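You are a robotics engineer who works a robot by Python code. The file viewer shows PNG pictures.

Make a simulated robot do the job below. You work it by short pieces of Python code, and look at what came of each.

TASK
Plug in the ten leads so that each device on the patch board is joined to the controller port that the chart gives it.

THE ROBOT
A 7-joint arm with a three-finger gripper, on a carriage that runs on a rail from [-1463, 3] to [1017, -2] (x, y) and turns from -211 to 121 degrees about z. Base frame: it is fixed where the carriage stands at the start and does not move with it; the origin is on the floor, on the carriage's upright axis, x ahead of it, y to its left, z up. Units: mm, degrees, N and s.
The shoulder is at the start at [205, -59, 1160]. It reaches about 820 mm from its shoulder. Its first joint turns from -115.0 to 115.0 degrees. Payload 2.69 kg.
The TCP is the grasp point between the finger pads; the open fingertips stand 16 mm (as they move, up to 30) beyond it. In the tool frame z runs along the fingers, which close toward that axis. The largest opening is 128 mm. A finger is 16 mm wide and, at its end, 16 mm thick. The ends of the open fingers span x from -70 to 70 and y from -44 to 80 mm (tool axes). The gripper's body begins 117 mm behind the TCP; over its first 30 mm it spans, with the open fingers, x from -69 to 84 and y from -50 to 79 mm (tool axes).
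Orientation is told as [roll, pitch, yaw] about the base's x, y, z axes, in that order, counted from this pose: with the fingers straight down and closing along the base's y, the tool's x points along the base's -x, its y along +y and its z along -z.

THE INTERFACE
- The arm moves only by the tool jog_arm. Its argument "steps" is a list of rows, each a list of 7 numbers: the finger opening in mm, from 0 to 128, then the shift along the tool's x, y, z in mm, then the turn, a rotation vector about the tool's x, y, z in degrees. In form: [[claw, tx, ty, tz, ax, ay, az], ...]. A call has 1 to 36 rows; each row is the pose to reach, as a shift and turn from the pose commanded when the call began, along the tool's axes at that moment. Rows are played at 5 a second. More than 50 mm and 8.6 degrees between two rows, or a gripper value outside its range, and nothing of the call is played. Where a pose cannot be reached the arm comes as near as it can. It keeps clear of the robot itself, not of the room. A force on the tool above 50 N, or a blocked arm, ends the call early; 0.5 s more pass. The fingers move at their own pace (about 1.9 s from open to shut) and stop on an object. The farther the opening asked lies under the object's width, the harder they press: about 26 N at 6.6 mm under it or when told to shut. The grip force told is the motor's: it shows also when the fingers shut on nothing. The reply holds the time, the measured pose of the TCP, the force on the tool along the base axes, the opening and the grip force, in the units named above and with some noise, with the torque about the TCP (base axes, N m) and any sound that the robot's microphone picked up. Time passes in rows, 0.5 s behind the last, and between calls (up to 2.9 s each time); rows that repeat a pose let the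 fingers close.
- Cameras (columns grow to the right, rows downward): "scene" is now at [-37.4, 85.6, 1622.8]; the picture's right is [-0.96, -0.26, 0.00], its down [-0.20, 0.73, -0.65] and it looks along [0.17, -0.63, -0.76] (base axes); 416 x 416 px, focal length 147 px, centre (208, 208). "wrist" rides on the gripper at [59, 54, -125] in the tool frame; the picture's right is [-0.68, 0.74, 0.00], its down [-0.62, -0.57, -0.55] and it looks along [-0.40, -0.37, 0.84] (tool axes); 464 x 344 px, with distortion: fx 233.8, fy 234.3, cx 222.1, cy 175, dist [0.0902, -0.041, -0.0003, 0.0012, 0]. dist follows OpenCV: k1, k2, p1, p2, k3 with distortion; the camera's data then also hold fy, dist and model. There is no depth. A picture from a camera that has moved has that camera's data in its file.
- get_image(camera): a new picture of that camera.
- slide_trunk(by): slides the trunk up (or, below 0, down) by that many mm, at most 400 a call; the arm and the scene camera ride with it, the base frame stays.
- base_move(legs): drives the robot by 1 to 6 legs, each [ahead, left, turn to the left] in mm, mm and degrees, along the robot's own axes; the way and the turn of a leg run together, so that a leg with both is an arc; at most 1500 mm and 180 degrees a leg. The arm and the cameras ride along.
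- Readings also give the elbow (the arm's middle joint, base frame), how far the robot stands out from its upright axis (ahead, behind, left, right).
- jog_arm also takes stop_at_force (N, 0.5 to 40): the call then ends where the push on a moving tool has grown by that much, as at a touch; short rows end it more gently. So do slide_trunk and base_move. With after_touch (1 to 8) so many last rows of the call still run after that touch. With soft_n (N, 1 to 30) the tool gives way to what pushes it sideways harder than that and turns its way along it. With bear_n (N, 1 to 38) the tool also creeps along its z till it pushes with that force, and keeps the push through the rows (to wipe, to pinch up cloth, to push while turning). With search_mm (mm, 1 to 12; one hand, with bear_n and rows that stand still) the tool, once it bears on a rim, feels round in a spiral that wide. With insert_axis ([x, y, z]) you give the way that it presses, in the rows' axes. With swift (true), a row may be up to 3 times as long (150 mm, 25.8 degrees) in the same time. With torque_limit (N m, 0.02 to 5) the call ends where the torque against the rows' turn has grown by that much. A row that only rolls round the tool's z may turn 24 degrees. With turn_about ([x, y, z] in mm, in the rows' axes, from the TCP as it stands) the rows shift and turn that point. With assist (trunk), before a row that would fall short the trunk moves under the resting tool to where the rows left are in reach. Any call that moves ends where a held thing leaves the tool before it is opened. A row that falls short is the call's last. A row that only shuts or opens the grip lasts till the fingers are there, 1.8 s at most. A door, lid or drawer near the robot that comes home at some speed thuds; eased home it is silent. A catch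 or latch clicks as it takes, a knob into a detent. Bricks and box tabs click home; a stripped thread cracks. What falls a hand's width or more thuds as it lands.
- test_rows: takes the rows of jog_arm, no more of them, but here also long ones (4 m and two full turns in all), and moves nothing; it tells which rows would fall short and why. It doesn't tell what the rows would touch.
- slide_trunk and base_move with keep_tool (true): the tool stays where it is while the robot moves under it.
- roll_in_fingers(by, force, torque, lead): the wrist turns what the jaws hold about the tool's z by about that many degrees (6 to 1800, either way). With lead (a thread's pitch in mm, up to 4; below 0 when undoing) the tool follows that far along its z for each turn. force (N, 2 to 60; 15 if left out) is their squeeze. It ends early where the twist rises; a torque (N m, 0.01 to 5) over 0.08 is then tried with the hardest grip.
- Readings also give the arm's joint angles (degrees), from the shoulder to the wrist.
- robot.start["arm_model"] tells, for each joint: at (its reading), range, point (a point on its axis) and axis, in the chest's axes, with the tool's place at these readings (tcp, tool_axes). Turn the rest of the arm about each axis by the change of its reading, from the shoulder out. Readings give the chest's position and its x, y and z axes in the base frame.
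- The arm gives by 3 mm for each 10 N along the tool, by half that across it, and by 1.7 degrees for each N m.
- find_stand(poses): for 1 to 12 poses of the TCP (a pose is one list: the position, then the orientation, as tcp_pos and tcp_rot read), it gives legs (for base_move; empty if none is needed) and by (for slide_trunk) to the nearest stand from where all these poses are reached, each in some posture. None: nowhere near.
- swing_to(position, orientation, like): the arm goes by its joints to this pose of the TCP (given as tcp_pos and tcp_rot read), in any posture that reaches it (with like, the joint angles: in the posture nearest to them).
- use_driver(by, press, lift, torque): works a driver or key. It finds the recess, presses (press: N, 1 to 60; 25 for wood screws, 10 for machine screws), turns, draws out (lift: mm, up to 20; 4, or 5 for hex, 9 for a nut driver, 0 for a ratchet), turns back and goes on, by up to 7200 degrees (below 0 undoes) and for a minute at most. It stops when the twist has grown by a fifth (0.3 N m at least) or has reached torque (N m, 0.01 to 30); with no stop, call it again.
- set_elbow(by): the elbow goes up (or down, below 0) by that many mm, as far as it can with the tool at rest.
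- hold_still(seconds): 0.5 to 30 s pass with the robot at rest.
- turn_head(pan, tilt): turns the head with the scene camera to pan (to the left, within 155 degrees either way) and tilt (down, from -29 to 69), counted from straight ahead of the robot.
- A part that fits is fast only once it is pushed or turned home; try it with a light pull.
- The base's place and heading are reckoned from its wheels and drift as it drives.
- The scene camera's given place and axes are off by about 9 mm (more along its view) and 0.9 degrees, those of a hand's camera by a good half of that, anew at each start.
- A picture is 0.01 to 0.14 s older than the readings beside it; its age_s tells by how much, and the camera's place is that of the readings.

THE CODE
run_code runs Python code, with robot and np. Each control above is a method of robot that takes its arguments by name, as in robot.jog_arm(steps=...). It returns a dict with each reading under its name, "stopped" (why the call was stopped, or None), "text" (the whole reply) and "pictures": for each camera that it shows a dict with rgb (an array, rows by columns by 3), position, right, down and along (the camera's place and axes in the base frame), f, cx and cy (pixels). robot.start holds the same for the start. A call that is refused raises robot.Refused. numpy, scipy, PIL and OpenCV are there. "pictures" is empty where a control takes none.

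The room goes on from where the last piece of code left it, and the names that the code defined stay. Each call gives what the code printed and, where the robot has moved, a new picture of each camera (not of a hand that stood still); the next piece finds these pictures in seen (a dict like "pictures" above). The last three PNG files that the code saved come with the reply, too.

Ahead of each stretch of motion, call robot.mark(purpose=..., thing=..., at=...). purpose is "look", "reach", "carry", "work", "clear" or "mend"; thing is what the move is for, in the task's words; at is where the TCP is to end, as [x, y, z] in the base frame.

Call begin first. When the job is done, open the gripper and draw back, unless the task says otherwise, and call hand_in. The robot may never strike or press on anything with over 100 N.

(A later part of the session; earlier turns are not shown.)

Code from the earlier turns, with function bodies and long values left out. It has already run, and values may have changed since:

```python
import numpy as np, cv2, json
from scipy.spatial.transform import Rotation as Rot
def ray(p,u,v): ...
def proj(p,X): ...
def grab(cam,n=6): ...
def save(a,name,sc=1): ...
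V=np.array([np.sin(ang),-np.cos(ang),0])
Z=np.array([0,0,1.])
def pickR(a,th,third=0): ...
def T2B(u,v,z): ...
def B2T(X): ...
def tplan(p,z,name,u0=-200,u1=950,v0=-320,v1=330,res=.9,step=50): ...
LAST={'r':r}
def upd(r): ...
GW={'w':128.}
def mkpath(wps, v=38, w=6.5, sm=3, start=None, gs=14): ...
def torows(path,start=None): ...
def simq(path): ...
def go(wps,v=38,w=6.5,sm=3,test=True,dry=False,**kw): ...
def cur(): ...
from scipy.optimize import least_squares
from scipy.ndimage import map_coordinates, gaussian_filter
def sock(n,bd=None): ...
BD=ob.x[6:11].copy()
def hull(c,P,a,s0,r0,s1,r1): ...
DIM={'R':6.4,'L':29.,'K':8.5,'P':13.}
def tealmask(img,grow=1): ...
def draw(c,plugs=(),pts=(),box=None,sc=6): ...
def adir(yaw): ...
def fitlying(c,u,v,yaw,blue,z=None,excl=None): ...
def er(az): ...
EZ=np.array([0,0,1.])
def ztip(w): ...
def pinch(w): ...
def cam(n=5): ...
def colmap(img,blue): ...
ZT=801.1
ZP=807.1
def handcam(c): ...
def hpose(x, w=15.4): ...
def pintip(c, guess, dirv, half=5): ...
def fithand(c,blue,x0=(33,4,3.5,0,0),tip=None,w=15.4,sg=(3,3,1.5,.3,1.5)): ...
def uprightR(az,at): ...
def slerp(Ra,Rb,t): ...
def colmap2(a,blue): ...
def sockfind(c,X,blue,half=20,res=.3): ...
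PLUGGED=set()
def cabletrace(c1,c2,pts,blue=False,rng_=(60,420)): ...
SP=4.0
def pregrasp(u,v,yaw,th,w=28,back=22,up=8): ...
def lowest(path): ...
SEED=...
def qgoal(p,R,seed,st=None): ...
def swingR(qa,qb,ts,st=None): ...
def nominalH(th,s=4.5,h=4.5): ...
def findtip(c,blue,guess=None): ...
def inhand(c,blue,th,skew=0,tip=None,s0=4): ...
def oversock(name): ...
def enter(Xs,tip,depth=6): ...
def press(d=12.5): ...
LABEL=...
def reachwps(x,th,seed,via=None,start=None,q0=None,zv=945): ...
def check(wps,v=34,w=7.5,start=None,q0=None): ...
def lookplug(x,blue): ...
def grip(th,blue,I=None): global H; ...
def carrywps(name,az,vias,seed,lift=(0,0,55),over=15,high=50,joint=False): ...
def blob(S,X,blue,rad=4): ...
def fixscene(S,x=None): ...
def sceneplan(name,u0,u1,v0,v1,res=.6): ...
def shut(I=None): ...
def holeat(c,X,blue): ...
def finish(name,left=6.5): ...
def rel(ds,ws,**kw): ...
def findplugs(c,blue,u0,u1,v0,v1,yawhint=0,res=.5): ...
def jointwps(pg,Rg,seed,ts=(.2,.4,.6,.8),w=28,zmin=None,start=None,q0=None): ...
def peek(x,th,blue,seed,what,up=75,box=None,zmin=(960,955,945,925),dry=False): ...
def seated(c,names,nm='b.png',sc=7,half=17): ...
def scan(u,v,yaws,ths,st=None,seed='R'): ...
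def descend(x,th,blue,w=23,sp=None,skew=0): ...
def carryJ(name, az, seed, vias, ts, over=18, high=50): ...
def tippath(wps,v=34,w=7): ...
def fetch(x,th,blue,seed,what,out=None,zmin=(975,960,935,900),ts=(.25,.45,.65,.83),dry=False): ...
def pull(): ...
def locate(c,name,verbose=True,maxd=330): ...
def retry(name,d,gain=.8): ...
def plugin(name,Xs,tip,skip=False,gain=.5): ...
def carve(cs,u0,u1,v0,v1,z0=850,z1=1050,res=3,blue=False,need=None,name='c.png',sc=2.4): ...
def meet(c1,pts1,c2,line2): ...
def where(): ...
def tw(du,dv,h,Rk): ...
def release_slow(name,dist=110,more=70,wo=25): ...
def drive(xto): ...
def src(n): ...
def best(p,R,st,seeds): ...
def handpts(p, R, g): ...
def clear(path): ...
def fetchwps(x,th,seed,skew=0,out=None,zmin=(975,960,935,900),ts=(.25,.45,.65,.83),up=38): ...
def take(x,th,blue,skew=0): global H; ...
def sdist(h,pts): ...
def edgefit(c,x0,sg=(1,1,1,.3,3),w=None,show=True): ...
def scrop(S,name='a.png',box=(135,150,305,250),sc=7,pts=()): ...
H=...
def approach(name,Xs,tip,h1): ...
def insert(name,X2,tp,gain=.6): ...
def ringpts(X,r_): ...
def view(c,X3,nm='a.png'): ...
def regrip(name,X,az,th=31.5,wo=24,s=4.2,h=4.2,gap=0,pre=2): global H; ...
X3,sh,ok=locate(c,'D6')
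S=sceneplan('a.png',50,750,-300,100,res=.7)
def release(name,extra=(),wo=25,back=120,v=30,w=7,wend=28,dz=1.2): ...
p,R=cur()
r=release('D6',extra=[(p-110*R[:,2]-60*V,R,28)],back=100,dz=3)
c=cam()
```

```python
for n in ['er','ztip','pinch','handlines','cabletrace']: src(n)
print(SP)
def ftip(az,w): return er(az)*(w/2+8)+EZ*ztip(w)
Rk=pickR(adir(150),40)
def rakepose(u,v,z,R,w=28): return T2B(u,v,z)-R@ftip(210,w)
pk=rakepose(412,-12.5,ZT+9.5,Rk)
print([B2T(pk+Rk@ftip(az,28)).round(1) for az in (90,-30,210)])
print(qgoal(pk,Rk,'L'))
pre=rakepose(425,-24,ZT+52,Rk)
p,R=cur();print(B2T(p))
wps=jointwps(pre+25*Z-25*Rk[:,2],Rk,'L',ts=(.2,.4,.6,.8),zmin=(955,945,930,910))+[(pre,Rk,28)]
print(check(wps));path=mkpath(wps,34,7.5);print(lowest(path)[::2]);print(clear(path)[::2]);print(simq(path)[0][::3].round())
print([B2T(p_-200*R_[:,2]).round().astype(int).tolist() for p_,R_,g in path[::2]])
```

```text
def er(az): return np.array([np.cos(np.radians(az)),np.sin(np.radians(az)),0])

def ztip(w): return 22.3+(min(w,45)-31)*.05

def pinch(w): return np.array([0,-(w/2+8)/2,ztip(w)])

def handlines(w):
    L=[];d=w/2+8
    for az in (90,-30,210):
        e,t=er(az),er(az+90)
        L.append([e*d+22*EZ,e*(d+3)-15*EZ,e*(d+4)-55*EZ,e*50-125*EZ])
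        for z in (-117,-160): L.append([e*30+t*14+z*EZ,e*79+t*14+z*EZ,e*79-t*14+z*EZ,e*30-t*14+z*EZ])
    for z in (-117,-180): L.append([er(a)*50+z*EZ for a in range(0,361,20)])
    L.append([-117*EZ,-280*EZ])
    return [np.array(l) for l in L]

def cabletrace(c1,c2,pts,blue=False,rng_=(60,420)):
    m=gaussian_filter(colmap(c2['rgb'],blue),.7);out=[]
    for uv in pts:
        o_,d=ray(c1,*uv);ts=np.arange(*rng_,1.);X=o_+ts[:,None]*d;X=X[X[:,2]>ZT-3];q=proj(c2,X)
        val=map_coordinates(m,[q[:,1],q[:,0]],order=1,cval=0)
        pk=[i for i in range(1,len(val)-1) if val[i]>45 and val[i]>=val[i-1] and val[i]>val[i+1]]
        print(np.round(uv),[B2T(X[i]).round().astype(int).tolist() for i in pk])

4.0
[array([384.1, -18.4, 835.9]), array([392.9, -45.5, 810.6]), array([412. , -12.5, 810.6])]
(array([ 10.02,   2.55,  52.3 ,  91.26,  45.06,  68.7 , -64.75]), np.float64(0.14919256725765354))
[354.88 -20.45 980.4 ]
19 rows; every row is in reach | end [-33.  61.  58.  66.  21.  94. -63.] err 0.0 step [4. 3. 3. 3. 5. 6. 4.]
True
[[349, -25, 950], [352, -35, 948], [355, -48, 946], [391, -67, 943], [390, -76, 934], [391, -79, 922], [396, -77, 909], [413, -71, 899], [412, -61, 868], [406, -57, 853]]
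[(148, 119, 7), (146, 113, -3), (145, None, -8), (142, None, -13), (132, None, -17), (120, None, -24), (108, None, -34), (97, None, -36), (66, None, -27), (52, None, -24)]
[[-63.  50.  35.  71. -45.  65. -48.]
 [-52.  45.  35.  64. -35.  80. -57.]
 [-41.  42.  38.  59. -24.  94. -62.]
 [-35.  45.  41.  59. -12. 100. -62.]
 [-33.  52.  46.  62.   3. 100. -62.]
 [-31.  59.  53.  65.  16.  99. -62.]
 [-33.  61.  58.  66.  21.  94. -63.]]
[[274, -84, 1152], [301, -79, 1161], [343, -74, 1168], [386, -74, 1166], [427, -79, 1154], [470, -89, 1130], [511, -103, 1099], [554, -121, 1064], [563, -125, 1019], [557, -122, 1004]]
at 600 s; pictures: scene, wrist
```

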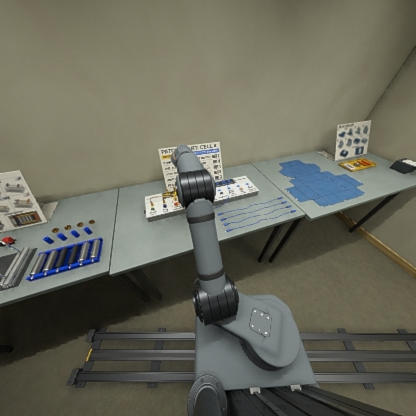

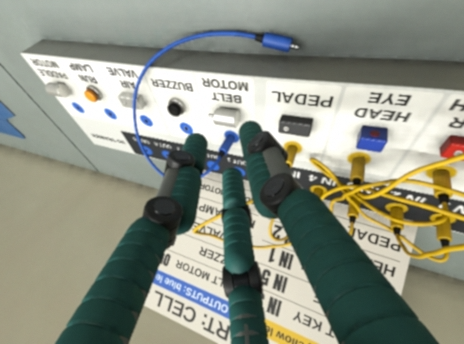

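```python
cA=cam()
robot.mark(purpose='reach',thing='blue lead, free plug by the board',at=list(pk))
r=go(wps,v=34,w=7.5)
c=cam();x2,e=fitlying(c,383,-18,169,True);print(x2,e)
t,R=c['tool'];print([B2T(t+R@ftip(az,28)).round(1) for az in (90,-30,210)])
v=draw(c,[(T2B(x2[0],x2[1],ZP),adir(x2[2]))],[T2B(u_,-3,ZT) for u_ in range(300,480,20)]+[T2B(u_,-3,BD[2]) for u_ in range(300,480,20)]+[T2B(412,-12.5,ZT+9)],sc=3);save(v,'a.png')
tplan(c,ZT,'b.png',320,480,-70,30,res=.2,step=20)
```

```text
go 19 rows; stopped None err 2.5 mm 0.3 deg F [-0.3, -0.4, 0.1] w 27.8 0.1 q [-33.0, 60.5, 56.7, 67.4, 21.4, 93.5, -63.0] chest 1030.7
[386.55 -20.19 168.3 ] 0.09742364114116833
[array([398.3, -32. , 878.9]), array([407.1, -59. , 853.6]), array([426.3, -26.1, 853.7])]
at 604 s; pictures: scene, wrist, a.png, b.png
```

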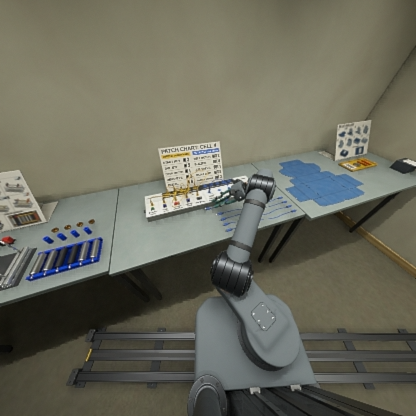

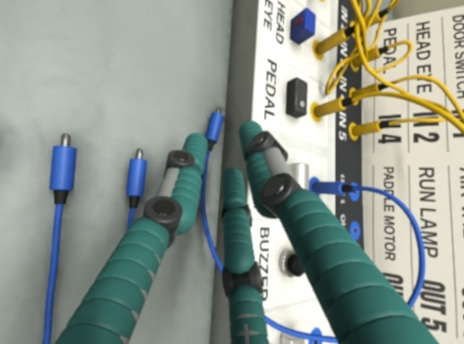

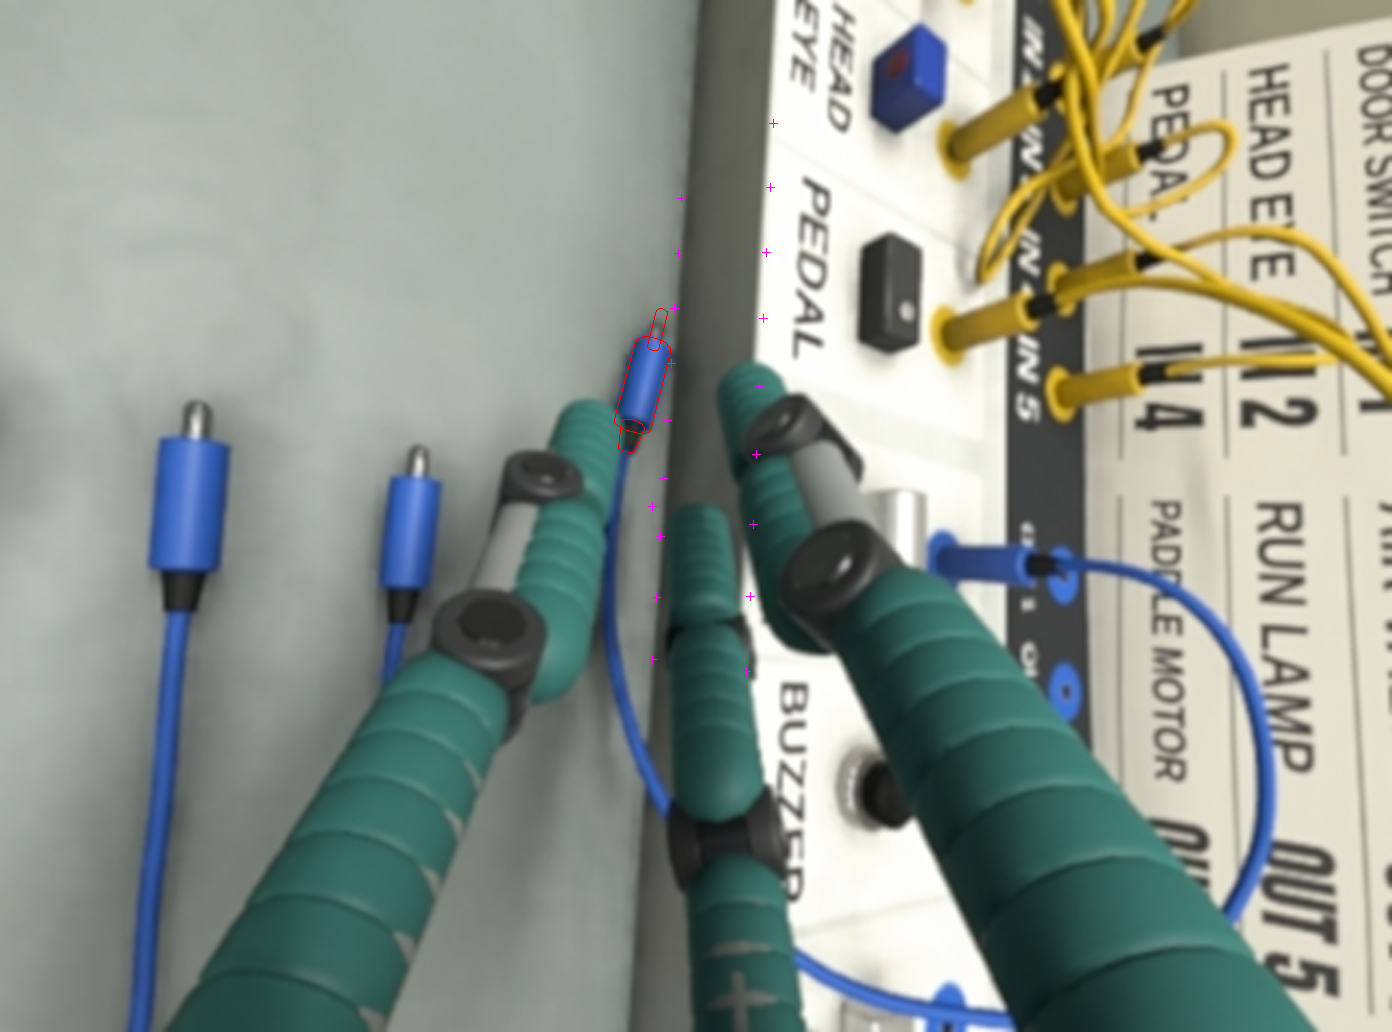

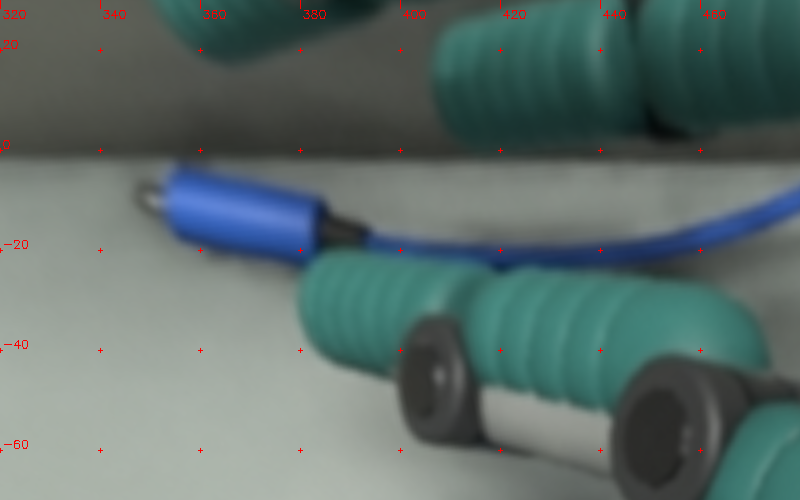

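```python
p,R=cur();Rk2=pickR(adir(163),36)
pts=[((422,-18,843),Rk),((418,-14.5,825),Rk),((416,-13.8,811.6),Rk),((415,-30,811.3),slerp(Rk,Rk2,.3)),((413,-56,811.5),Rk2)]
wps=[(rakepose(*P,R_),R_,28) for P,R_ in pts]
path=mkpath(wps,v=5.5,w=2,sm=1.2);print(len(path),robot.test_rows(steps=torows(path))['text'])
robot.mark(purpose='work',thing='rake the blue lead clear of the board',at=list(wps[-1][0]))
r=upd(robot.jog_arm(steps=torows(path),stop_at_force=4));print(r['stopped'],r['force'])
c=cam();t,R=c['tool'];print([B2T(t+R@ftip(az,28)).round(1) for az in (90,-30,210)])
tplan(c,ZP,'b.png',320,480,-110,10,res=.2,step=20);save(c['rgb'],'a.png',2)
print(findplugs(c,True,320,430,-100,-5,yawhint=170))
```

```text
18 every row is in reach
None [0.4, -0.5, 1.9]
[array([387.7, -67.4, 838.5]), array([400.8, -91.4, 811.9]), array([411.8, -54.9, 811.7])]
[(array([382.06, -62.15, 172.88]), 0.1)]
at 608 s; pictures: scene, wrist, b.png, a.png
```

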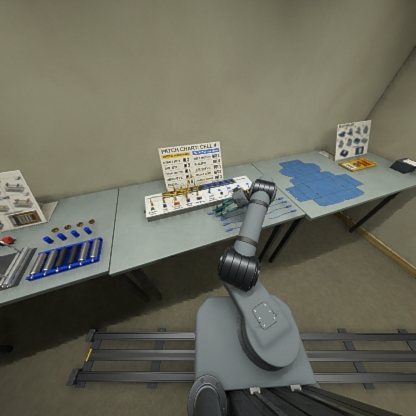

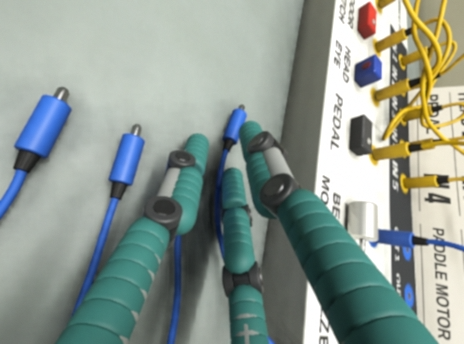

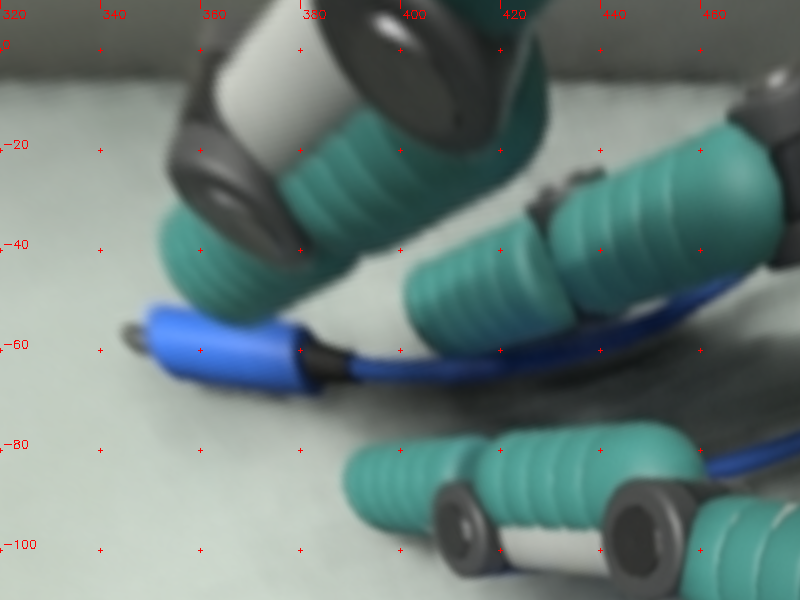

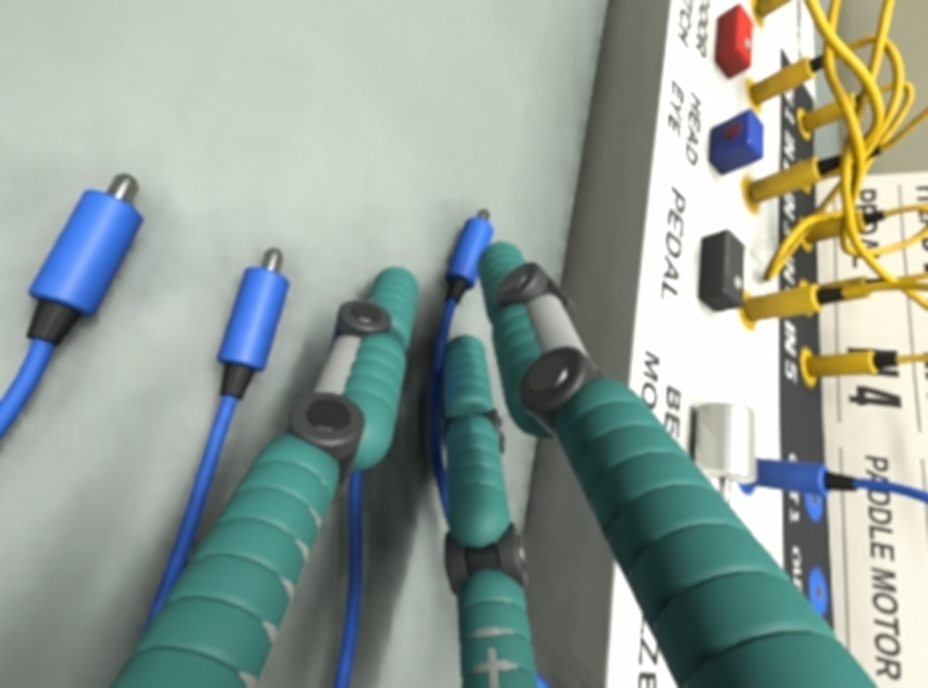

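```python
def descend(x,th,blue,w=23,sp=None,skew=0,arch=0):
    sp=SP if sp is None else sp
    a=adir(x[2]);Rp=pickR(adir(x[2]+skew),th);G=T2B(x[0],x[1],ZT+8)+sp*a
    p,R=cur();P0=p+R@pinch(w);P1=G+(5 if arch else min(5,P0[2]-G[2]-1))*Z-2*a
    n=max(3,int(np.ceil(np.linalg.norm(P1-P0)/5)),int(np.degrees(np.linalg.norm(Rot.from_matrix(Rp@R.T).as_rotvec()))/3)+2);path=[]
    if arch: path.append((p+arch*Z,R,GW['w']));P0=P0+arch*Z
    for k in range(1,n+1):
        Rk=slerp(R,Rp,min(1,k/(n-1)));f=k/n;fh=min(1,f*1.5)
        lat=np.cross(Z,a);d=P1-P0;Pk=P0+(d@lat)*lat*fh+(d-(d@lat)*lat)*f
        path.append((Pk-Rk@pinch(w),Rk,w if k>n-2 else GW['w']))
    for dz in (2.5,.5,-1.5,-3.5,-5.5,-7,-8.5): path.append((G+dz*Z-Rp@pinch(w),Rp,w))
    rows=torows(path,(p,R));tt=robot.test_rows(steps=rows)['text']
    if 'every row' not in tt: print(tt[:200]);return {'ok':False}
    r=upd(robot.jog_arm(steps=rows,stop_at_force=3.5));GW['w']=w
    c=cam();t,R=c['tool'];Pn=t+R@pinch(r['width']);zz=Pn[2]-3.2
    x2,e=fitlying(c,*x,blue,z=zz);a2=adir(x2[2]);d=Pn-T2B(x2[0],x2[1],zz)
    ta=R[:,2]*[1,1,0];ta/=np.linalg.norm(ta)
    info=dict(s=d@a2,lat=d@np.cross(Z,a2),dyaw=np.degrees(np.arcsin(np.cross(ta,a2)[2])),z=Pn[2],e=e)
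    print('touch:',str(r['stopped'])[:17],'F',r['force'],{k:round(float(v),2) for k,v in info.items()},r['joint angles'])
    save(draw(c,[(T2B(x2[0],x2[1],zz),a2)],box=(190,112,265,190),sc=5),'b.png');LAST['x']=x2
    info['a']=a2;info['ok']=bool(r['stopped']) and e<.16 and abs(info['lat'])<3 and abs(info['dyaw']+skew)<5 and -1<info['s']<10 and abs(Pn[2]-ZT-8.5)<3.5
    return info
def grip(th,blue,I=None,skew=0):
    global H
    r=shut(I);c=cam(8)
    H=edgefit(c,(th,4,4.8,0,skew),sg=(1.2,1.5,1,.3,2));tp,q,con=findtip(c,blue,H['px']);print('pin end',tp,round(q,2),round(con))
    save(np.hstack([LAST['ef'],draw(handcam(c),[],[H['tip']],box=(215,112,255,162),sc=12)]),'a.png')
    return 13<r['width']<18.5 and r['grip_force']>12
def take(x,th,blue,skew=0,arch=0):
    I=descend(x,th,blue,skew=skew,arch=arch);LAST['I']=I
    return I['ok'] and grip(th,blue,I,skew=I['dyaw']*.7)
x2=np.array([382.06,-62.15,172.9])
robot.mark(purpose='reach',thing='blue lead, free plug',at=list(pregrasp(*x2,34,back=0,up=0)[0]))
print(take(x2,34,True,arch=4))
```

```text
touch: stopped in row 11 F [-0.6, 0.1, 0.3] {'s': 3.55, 'lat': 0.2, 'dyaw': 1.45, 'z': 811.0, 'e': 0.09} [-16.4, 36.7, 70.6, 54.3, 9.7, 111.1, -80.9]
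 rel 3 None F [0.3, 0.8, 1.6] w 15.7 22.1 
edgefit 38 [33.72  4.61  4.47 -0.12  1.13] -0.04 rms 0.1 [ 0.57  7.72 53.03] [231.95 128.19]
pin end [227.95 130.19] 1.86 -55
True
at 618 s; pictures: scene, wrist, b.png, a.png
```

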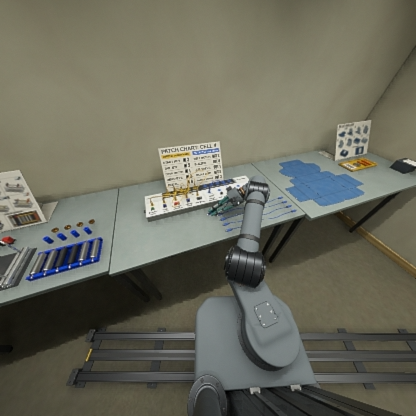

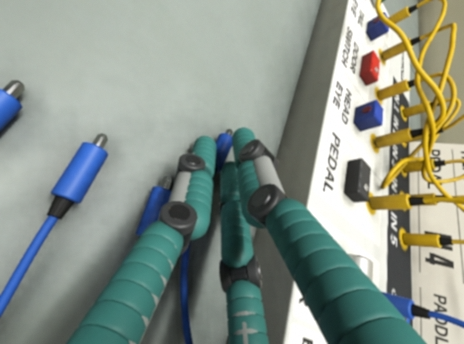

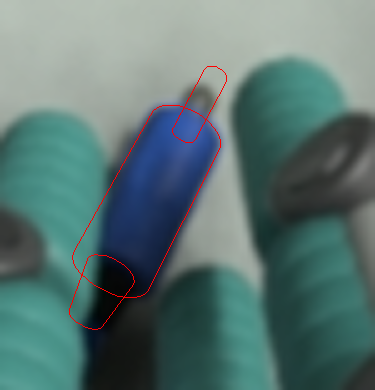

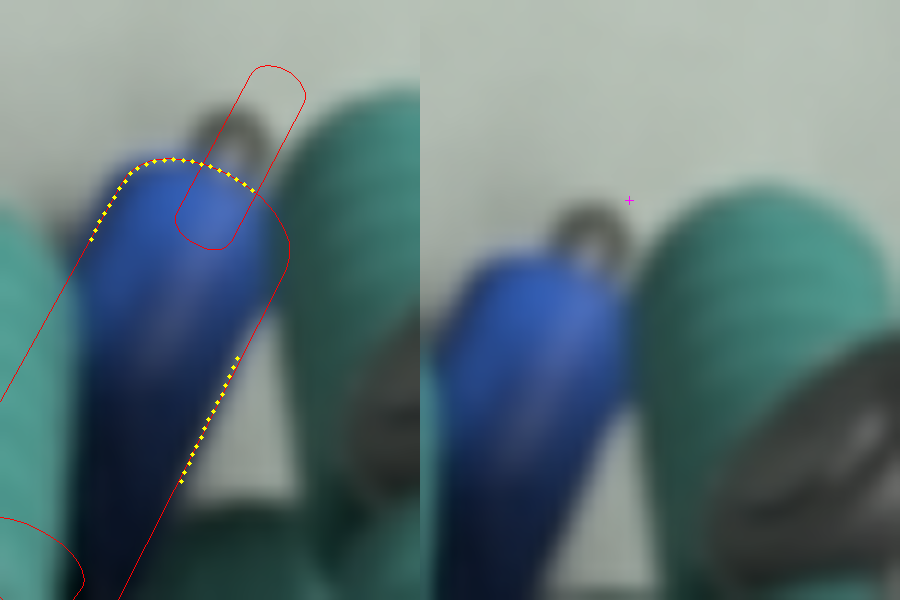

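```python
c=cam(12)
x3,e=fitlying(c,441,-129,183,True);print(x3,e)
a3=adir(x3[2]);P3=T2B(x3[0],x3[1],ZP)
v=draw(c,[(P3,a3)],[P3+a3*(28+k) for k in (0,4,8,12)],box=(40,120,130,225),sc=9);save(v,'a.png')
x4,e=fitlying(c,441,-84,181,True);print(x4,e)
```

```text
[ 441.95 -127.04  183.5 ] 0.113569127778675
[443.23 -83.57 189.09] 0.20070201263449342
at 621 s; pictures: a.png
```

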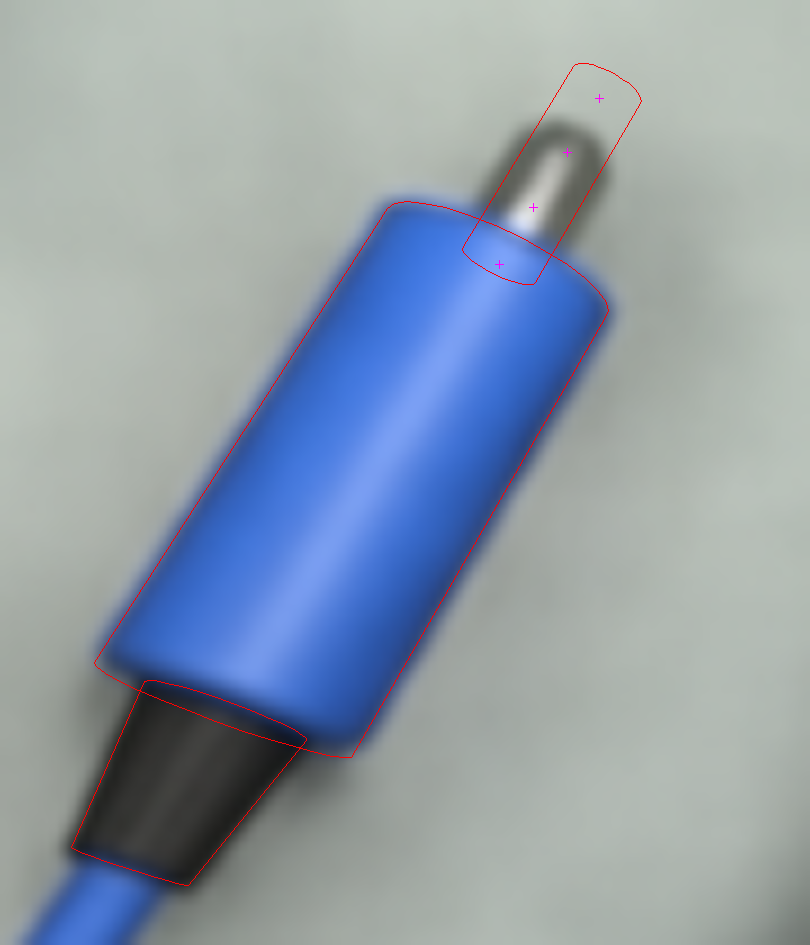

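```python
TIPL=9.7;PR=2.65;DIM['P']=9.7
def edgefit(c,x0,sg=(1,1,1,.3,3),w=None,pin=True):
    w=w or LAST['r']['width'];hc=handcam(c);img=c['rgb'].astype(float)
    colr=img[...,2]-.5*(img[...,0]+img[...,1]);lum=img.mean(2);tm=tealmask(img,1);tm0=tealmask(img,0)
    x=np.array(x0,float);pr=x.copy();dl=0
    def ball(x):
        P,a=hpose(x,w);C=P+a*(28+TIPL-PR);return proj(hc,C)[0],PR*234/np.linalg.norm(C-hc['position'])*1.03,proj(hc,C+a)[0]
    for it in range(3):
        P,a=hpose(x,w);h=hull(hc,P,a,0,DIM['R'],DIM['L'],DIM['R']);cen=h.mean(0);E=[];E2=[]
        hs=np.r_[h,h[:1]];sl=np.r_[0,np.cumsum(np.linalg.norm(np.diff(hs,axis=0),axis=1))]
        pt=lambda s_:np.array([np.interp(s_%sl[-1],sl,hs[:,0]),np.interp(s_%sl[-1],sl,hs[:,1])])
        for s_ in np.arange(0,sl[-1],.8):
            p_=pt(s_);tg=pt(s_+.7)-pt(s_-.7);n=np.array([tg[1],-tg[0]])/np.linalg.norm(tg);n*=np.sign(n@(p_-cen))
            if p_[1]>160: continue
            ts=np.arange(-3,3.01,.1);Q=p_+ts[:,None]*n;qi=Q.round().astype(int)
            if tm[qi[:,1],qi[:,0]].any(): continue
            v2=map_coordinates(colr,[Q[:,1],Q[:,0]],order=1);lo,hi=v2[-8:].mean(),v2[:15].max()
            if hi-lo<18 or lo>15: continue
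            k=np.nonzero(v2>(lo+hi)/2)[0][-1];E.append(Q[k]+.05*n)
        E=np.array(E)
        if pin and it>0:
            b0,rb,b1=ball(x);an=np.arctan2(*(b1-b0)[::-1])
            for k in np.radians(np.arange(-80,81,16)):
                n=np.array([np.cos(an+k),np.sin(an+k)]);ts=np.arange(.8,rb+3.3,.1);Q=b0+ts[:,None]*n;qi=Q.round().astype(int)
                if tm0[qi[:,1],qi[:,0]].any(): continue
                v2=map_coordinates(lum,[Q[:,1],Q[:,0]],order=3);j=np.argmin(v2[:-12]);lo,hi=v2[j],v2[-6:].mean()
                if hi-lo<25: continue
                E2.append(Q[j+np.argmax(v2[j:]>(lo+hi)/2)])
        E2=np.array(E2).reshape(-1,2)
        def f(y):
            P,a=hpose(y[:5],w);b0,rb,_=ball(y[:5])
            return np.r_[(sdist(hull(hc,P,a,0,DIM['R'],DIM['L'],DIM['R']),E)-y[5])/.5,(np.linalg.norm(E2-b0,axis=1)-rb-y[6])/.35,(y[:5]-pr)/np.array(sg),y[5]/.4,y[6]/.5]
        o_=least_squares(f,np.r_[x,dl,0],loss='soft_l1',jac=lambda y:np.stack([(f(y+.05*e_)-f(y-.05*e_))/.1 for e_ in np.eye(7)],1));x=o_.x[:5];dl=o_.x[5]
    P,a=hpose(x,w);tip=P+a*(28+TIPL);px=proj(hc,tip)[0];print('edgefit',len(E),len(E2),x,o_.x[5:],'rms',round(np.std(o_.fun[:-7])*.5,2),tip,px)
    v=draw(hc,[(P,a)],box=(210,115,245,165),sc=12);g=lambda e_:tuple(np.round((e_-[210,115]+.5)*12-.5).astype(int).tolist())
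    for e_ in list(E)+list(E2): cv2.circle(v,g(e_),2,(255,255,0),-1)
    b0,rb,_=ball(x);cv2.circle(v,g(b0),int(rb*12),(255,0,255),1)
    LAST['ef']=v
    return {'tip':tip,'a':a,'px':px,'x':x}
def grip(th,blue,I=None,skew=0):
    global H
    r=shut(I);c=cam(8)
    H=edgefit(c,(th,4,4.8,0,skew),sg=(1.2,1.5,1,.3,2));save(LAST['ef'],'a.png')
    return 13<r['width']<18.5 and r['grip_force']>12
H=edgefit(c,(34,4,4.8,0,1),sg=(1.2,1.5,1,.3,2));save(LAST['ef'],'a.png')
save(c['rgb'],'b.png',2)
```

```text
edgefit 39 9 [31.65  4.65  3.54 -0.32  2.83] [-0.24 -0.04] rms 0.18 [ 1.31  6.38 51.49] [230.14 129.39]
at 621 s; pictures: a.png, b.png
```

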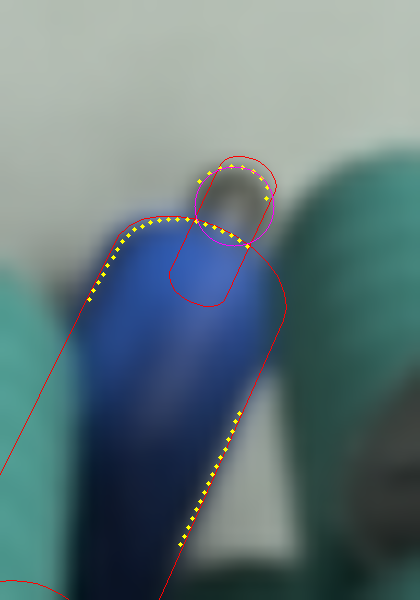

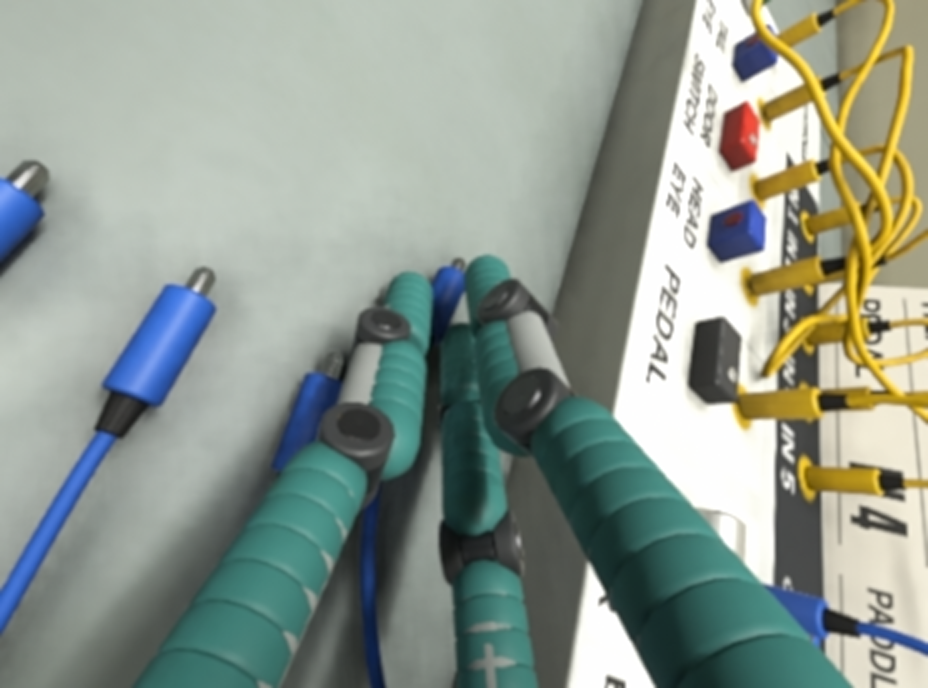

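```python
H=edgefit(c,(34,4,4.8,0,1),sg=(.5,1.5,1,.3,1.5))
def tri2(c1,p1,c2,p2):
    o1,d1=ray(c1,*p1);o2,d2=ray(c2,*p2);k=np.linalg.lstsq(np.c_[d1,-d2],o2-o1,rcond=None)[0];A,B=o1+d1*k[0],o2+d2*k[1];return B2T((A+B)/2).round(),round(np.linalg.norm(A-B),1)
S=fixscene(grab('scene',10));scrop(S,'a.png',box=(170,150,270,230),sc=10)
print(tri2(cA,(195,232),S,(209.3,171.4)))
SEED['iP']=[-20,20,45,70,-10,50,-95]
for az in (15,0,-10,-20,-30):
    Ri=uprightR(az,H['a']);print(az,[ (q.round().astype(int).tolist(),round(e,1)) for q,e in [qgoal(sock('OUT2')+h*Z-Ri@H['tip'],Ri,'iP') for h in (-10,60)]])
wps=carrywps('OUT2',-10,[((375,-45,915),.3),((405,30,965),.7),((430,115,955),.95)],'iP',lift=(0,-5,45),over=18,high=60)
print(check(wps));path=mkpath(wps,34,7.5);print(tippath(wps));print(clear(path)[::2]);print(simq(path)[0][::3].round())
```

```text
edgefit 39 9 [33.54  4.98  3.96 -0.38  3.31] [-0.18 -0.25] rms 0.23 [ 1.51  6.82 50.95] [230.41 129.12]
(array([434., 144., 970.]), np.float64(13.5))
15 [([1, 0, 73, 17, 2, 77, -151], np.float64(0.2)), ([3, -3, 70, 7, -5, 89, -149], np.float64(11.3))]
0 [([-8, 7, 58, 49, 6, 50, -131], np.float64(0.1)), ([-5, 4, 57, 33, -4, 68, -129], np.float64(0.1))]
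-10 [([-14, 11, 56, 54, -1, 44, -113], np.float64(0.0)), ([-11, 8, 54, 41, -9, 61, -114], np.float64(0.0))]
-20 [([-19, 15, 56, 53, -11, 43, -95], np.float64(0.0)), ([-15, 10, 54, 42, -17, 60, -98], np.float64(0.0))]
-30 [([-23, 16, 58, 49, -23, 47, -77], np.float64(0.1)), ([-18, 10, 56, 36, -27, 65, -84], np.float64(0.1))]
23 rows; every row is in reach | end [ -27.   28.   60.   39.   -4.   57. -120.] err 0.1 step [3. 3. 5. 3. 3. 8. 3.]
True
[[344, -59, 808], [346, -62, 849], [356, -57, 877], [369, -49, 902], [379, -35, 922], [388, -13, 936], [397, 9, 950], [407, 35, 963], [419, 75, 959], [432, 116, 950], [455, 157, 911], [460, 165, 867]]
[(13, None, -21), (54, None, -23), (88, None, -12), (119, 183, -3), (141, 187, 10), (160, 120, 23), (180, 134, 34), (188, 141, 55), (180, 134, 93), (155, 108, 134), (105, 58, 159), (87, 40, 160)]
[[ -16.   37.   71.   54.   10.  111.  -81.]
 [ -16.   35.   61.   55.    4.  116.  -83.]
 [ -14.   28.   53.   48.   -5.  117.  -90.]
 [ -13.   21.   49.   40.  -12.  115.  -97.]
 [ -15.   19.   46.   37.  -16.  107. -104.]
 [ -22.   23.   45.   40.  -14.   88. -111.]
 [ -26.   26.   51.   40.   -9.   69. -118.]
 [ -27.   28.   59.   39.   -4.   58. -120.]]
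at 625 s; pictures: scene, wrist, a.png
```

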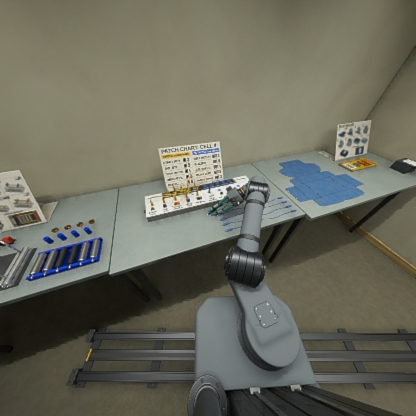

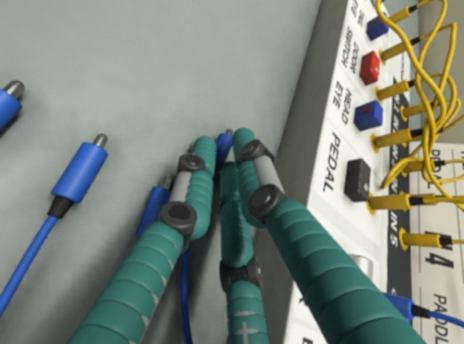

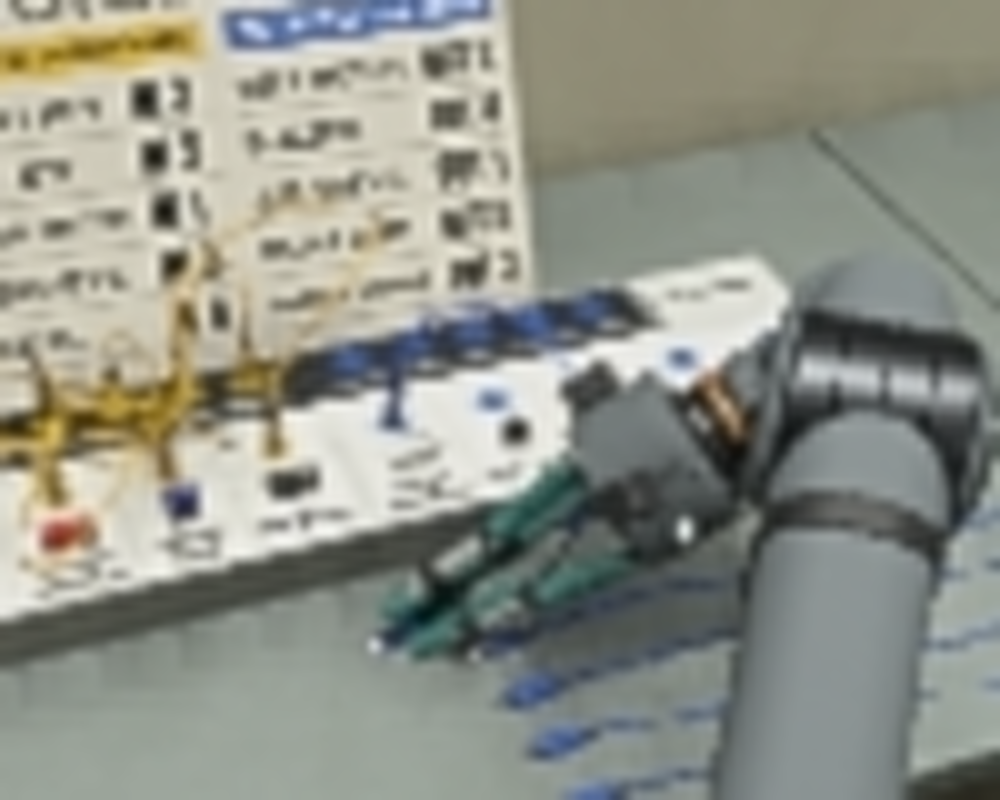

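```python
wps=carrywps('OUT2',-10,[((378,-45,915),.35),((415,15,950),.8),((440,62,950),1)],'iP',lift=(0,-5,45),over=18,high=60)
rest=wps[-2:];wps=wps[:-2]
if check(wps):
    r=go(wps,v=34,w=7.5);c=cam();t,R=c['tool']
    save(draw(c,[],[sock('OUT2'),t+R@H['tip']]+[T2B(460,165,z_) for z_ in (880,910,940)],sc=2),'a.png');S=fixscene(grab('scene',6));scrop(S,'b.png',box=(170,130,270,230),sc=8)
```

```text
21 rows; every row is in reach | end [ -42.   49.   34.   70.    3.   53. -128.] err 0.2 step [3. 3. 4. 3. 3. 8. 4.]
go 21 rows; stopped None err 1.9 mm 0.2 deg F [0.6, 1.0, -0.3] w 15.7 23.1 q [-40.7, 47.9, 33.2, 70.6, 2.3, 53.3, -127.6] chest 1030.5
at 634 s; pictures: scene, wrist, a.png, b.png
```

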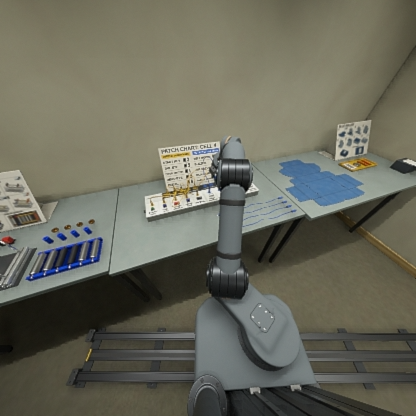

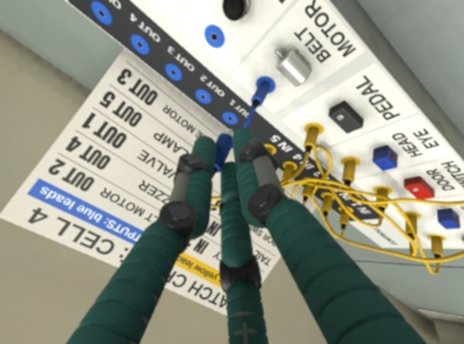

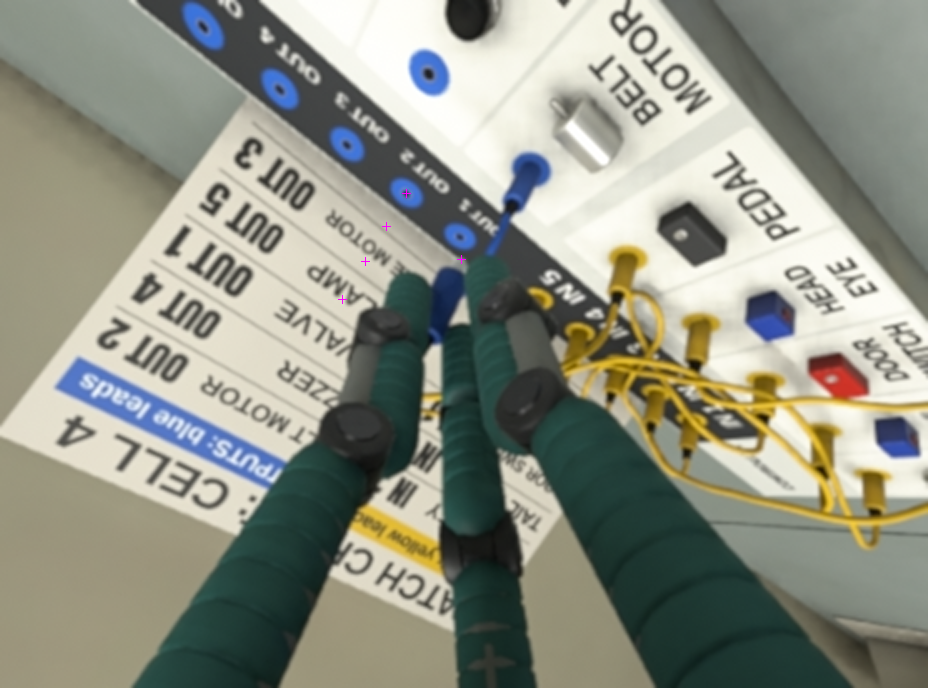

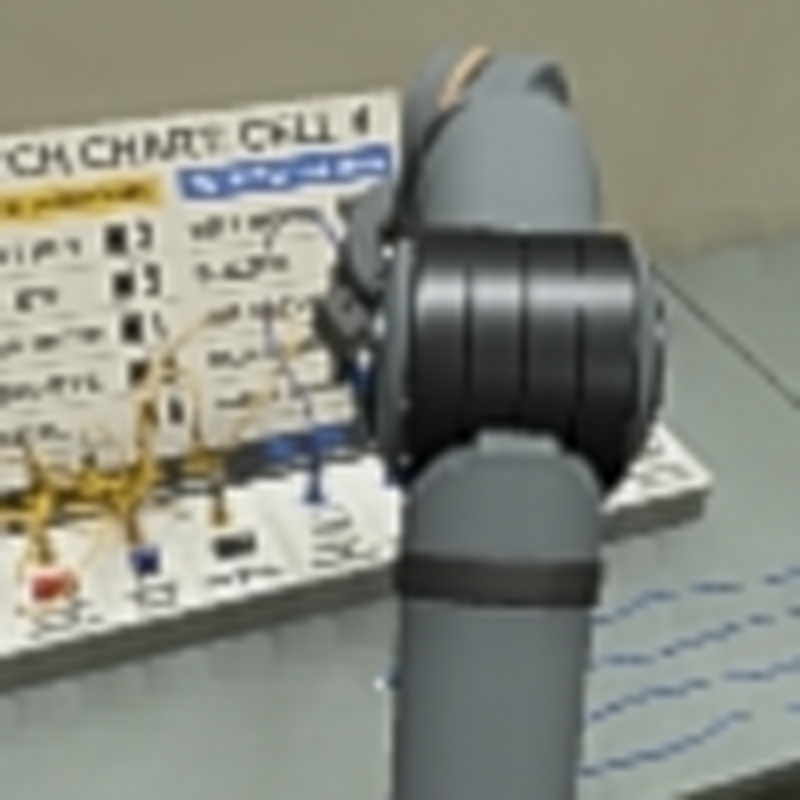

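```python
Ri=rest[0][1]
wps=[(T2B(465,125,922)-Ri@H['tip'],Ri,6),(sock('OUT2')+40*Z-Ri@H['tip'],Ri,6),rest[1]]
if check(wps,28):
    r=go(wps,v=28,w=7.5)
    c=cam(10);H=edgefit(c,H['x'],sg=(1,1,1,.3,1.5));save(LAST['ef'],'a.png')
    c,Xs,tip=oversock('OUT2')
```

```text
9 rows; every row is in reach | end [ -26.   27.   59.   41.   -4.   56. -119.] err 0.1 step [4. 5. 5. 7. 2. 2. 2.]
go 9 rows; stopped None err 1.1 mm 0.3 deg F [0.9, 0.4, 0.1] w 15.7 23.3 q [-25.7, 26.6, 57.8, 42.9, -3.3, 54.7, -118.8] chest 1030.5
edgefit 40 5 [32.89  5.18  4.15 -0.43  2.45] [-0.19 -0.21] rms 0.2 [ 0.96  6.24 51.07] [230.31 130.01]
sockets ['OUT1', 'OUT2', 'OUT3', 'OUT4'] shift [-0.4  0.5  0.5]
hole [459.64 165.54 848.25] True tip [459.89 164.8  866.86] axis [ 0.02 -0.01 -1.  ]
at 641 s; pictures: scene, wrist, a.png, b.png
```

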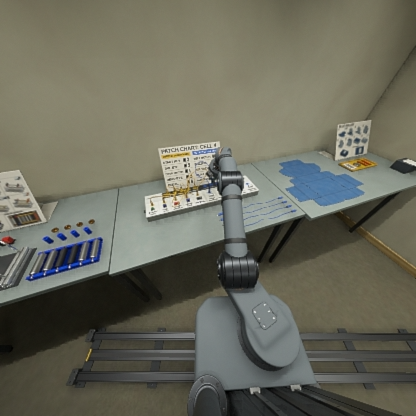

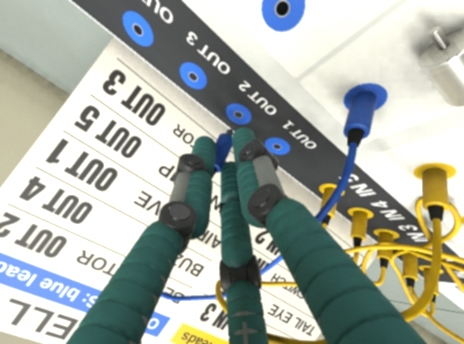

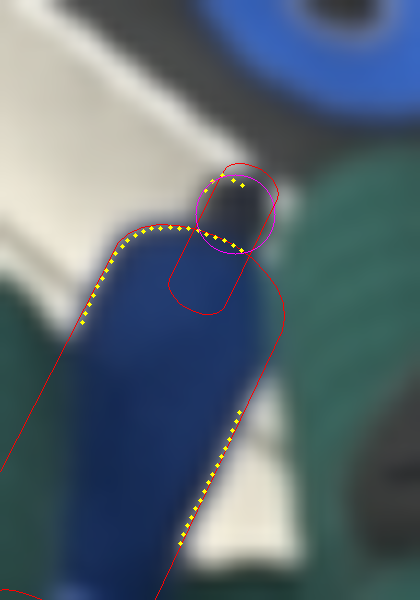

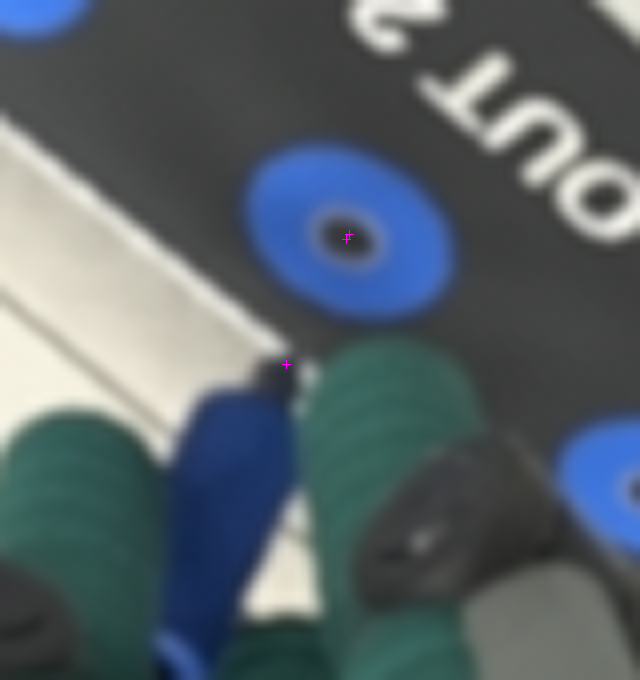

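```python
def insert(name,X2,tp,gain=.6):
    d=X2-tp;h=-d[2];dl=d*[1,1,0]*gain;n=max(2,int(np.ceil((h-1.5)/3.5)))
    zs=list(np.linspace(0,h-1.5,n+1)[1:])+list(np.arange(h+.25,h+5.6,1.75))
    r=rel([dl*min(1,k/2)-Z*z for k,z in enumerate(zs,1)],6,stop_at_force=7)
    c=cam(3);t,R=c['tool'];tq=t+R@H['tip'];dep=tp[2]-tq[2]-h;LAST['c']=c
    print('depth',round(dep,1),'moved',(B2T(tq)-B2T(tp)).round(1))
    if dep<2.8 or r['stopped'] and dep<4:
        print('NOT IN');save(draw(c,[],[tq,X2],box=(205,107,262,162),sc=8),'b.png');return False
    ok=finish(name,max(0,TIPL-dep))
    if not ok:
        globals()['c']=c=cam(5);where();X3,sh,_=locate(c,name);view(c,X3)
    return ok
c,X2,tp,ok=approach('OUT2',Xs,tip,6.5)
if np.linalg.norm((X2-tp)[:2])<2.5: print(insert('OUT2',X2,tp))
```

```text
rel 4 None F [-0.7, 0.6, 0.4] w 15.7 23.7 
sockets ['D7', 'OUT3', 'OUT4'] shift [ 0.3 -1.2  0.7]
off [-0.6 -0.  -8. ] False vs first [-1.3  1.7 -8.3]
 rel 6 None F [0.3, -0.1, 2.4] w 15.7 23.6 
depth 3.0 moved [ -1.1   1.6 -11.1]
 rel 6 None F [-0.4, 1.8, 10.1] w 15.7 23.2 snap
 rel 4 None F [1.2, -0.2, -1.3] w 15.7 23.3 
holds
True
at 651 s; pictures: scene, wrist, b.png
```

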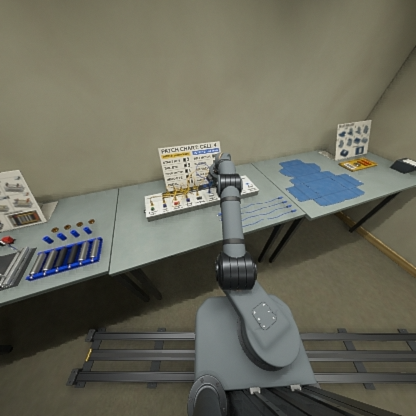

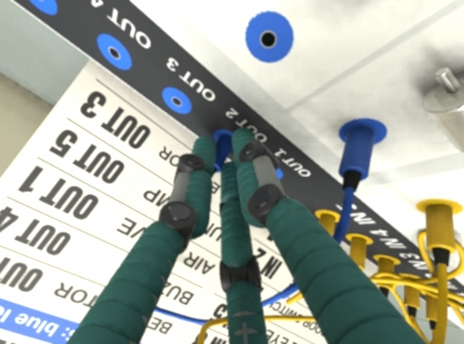

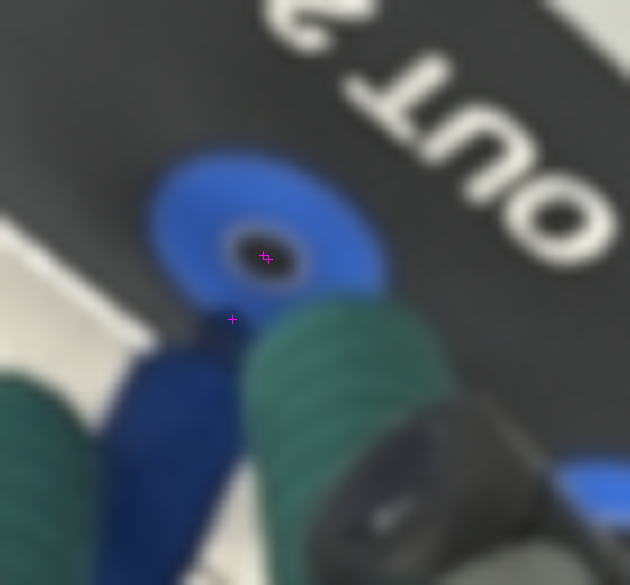

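```python
r=release('OUT2',back=140)
c=cam();save(c['rgb'],'a.png',2);seated(c,['D6','OUT2'])
```

```text
released 10 None [0.1, 0.7, -0.4] None [-35.2, 41.8, 37.0, 62.8, 0.0, 57.1, -126.6]
at 656 s; pictures: scene, wrist, a.png, b.png
```

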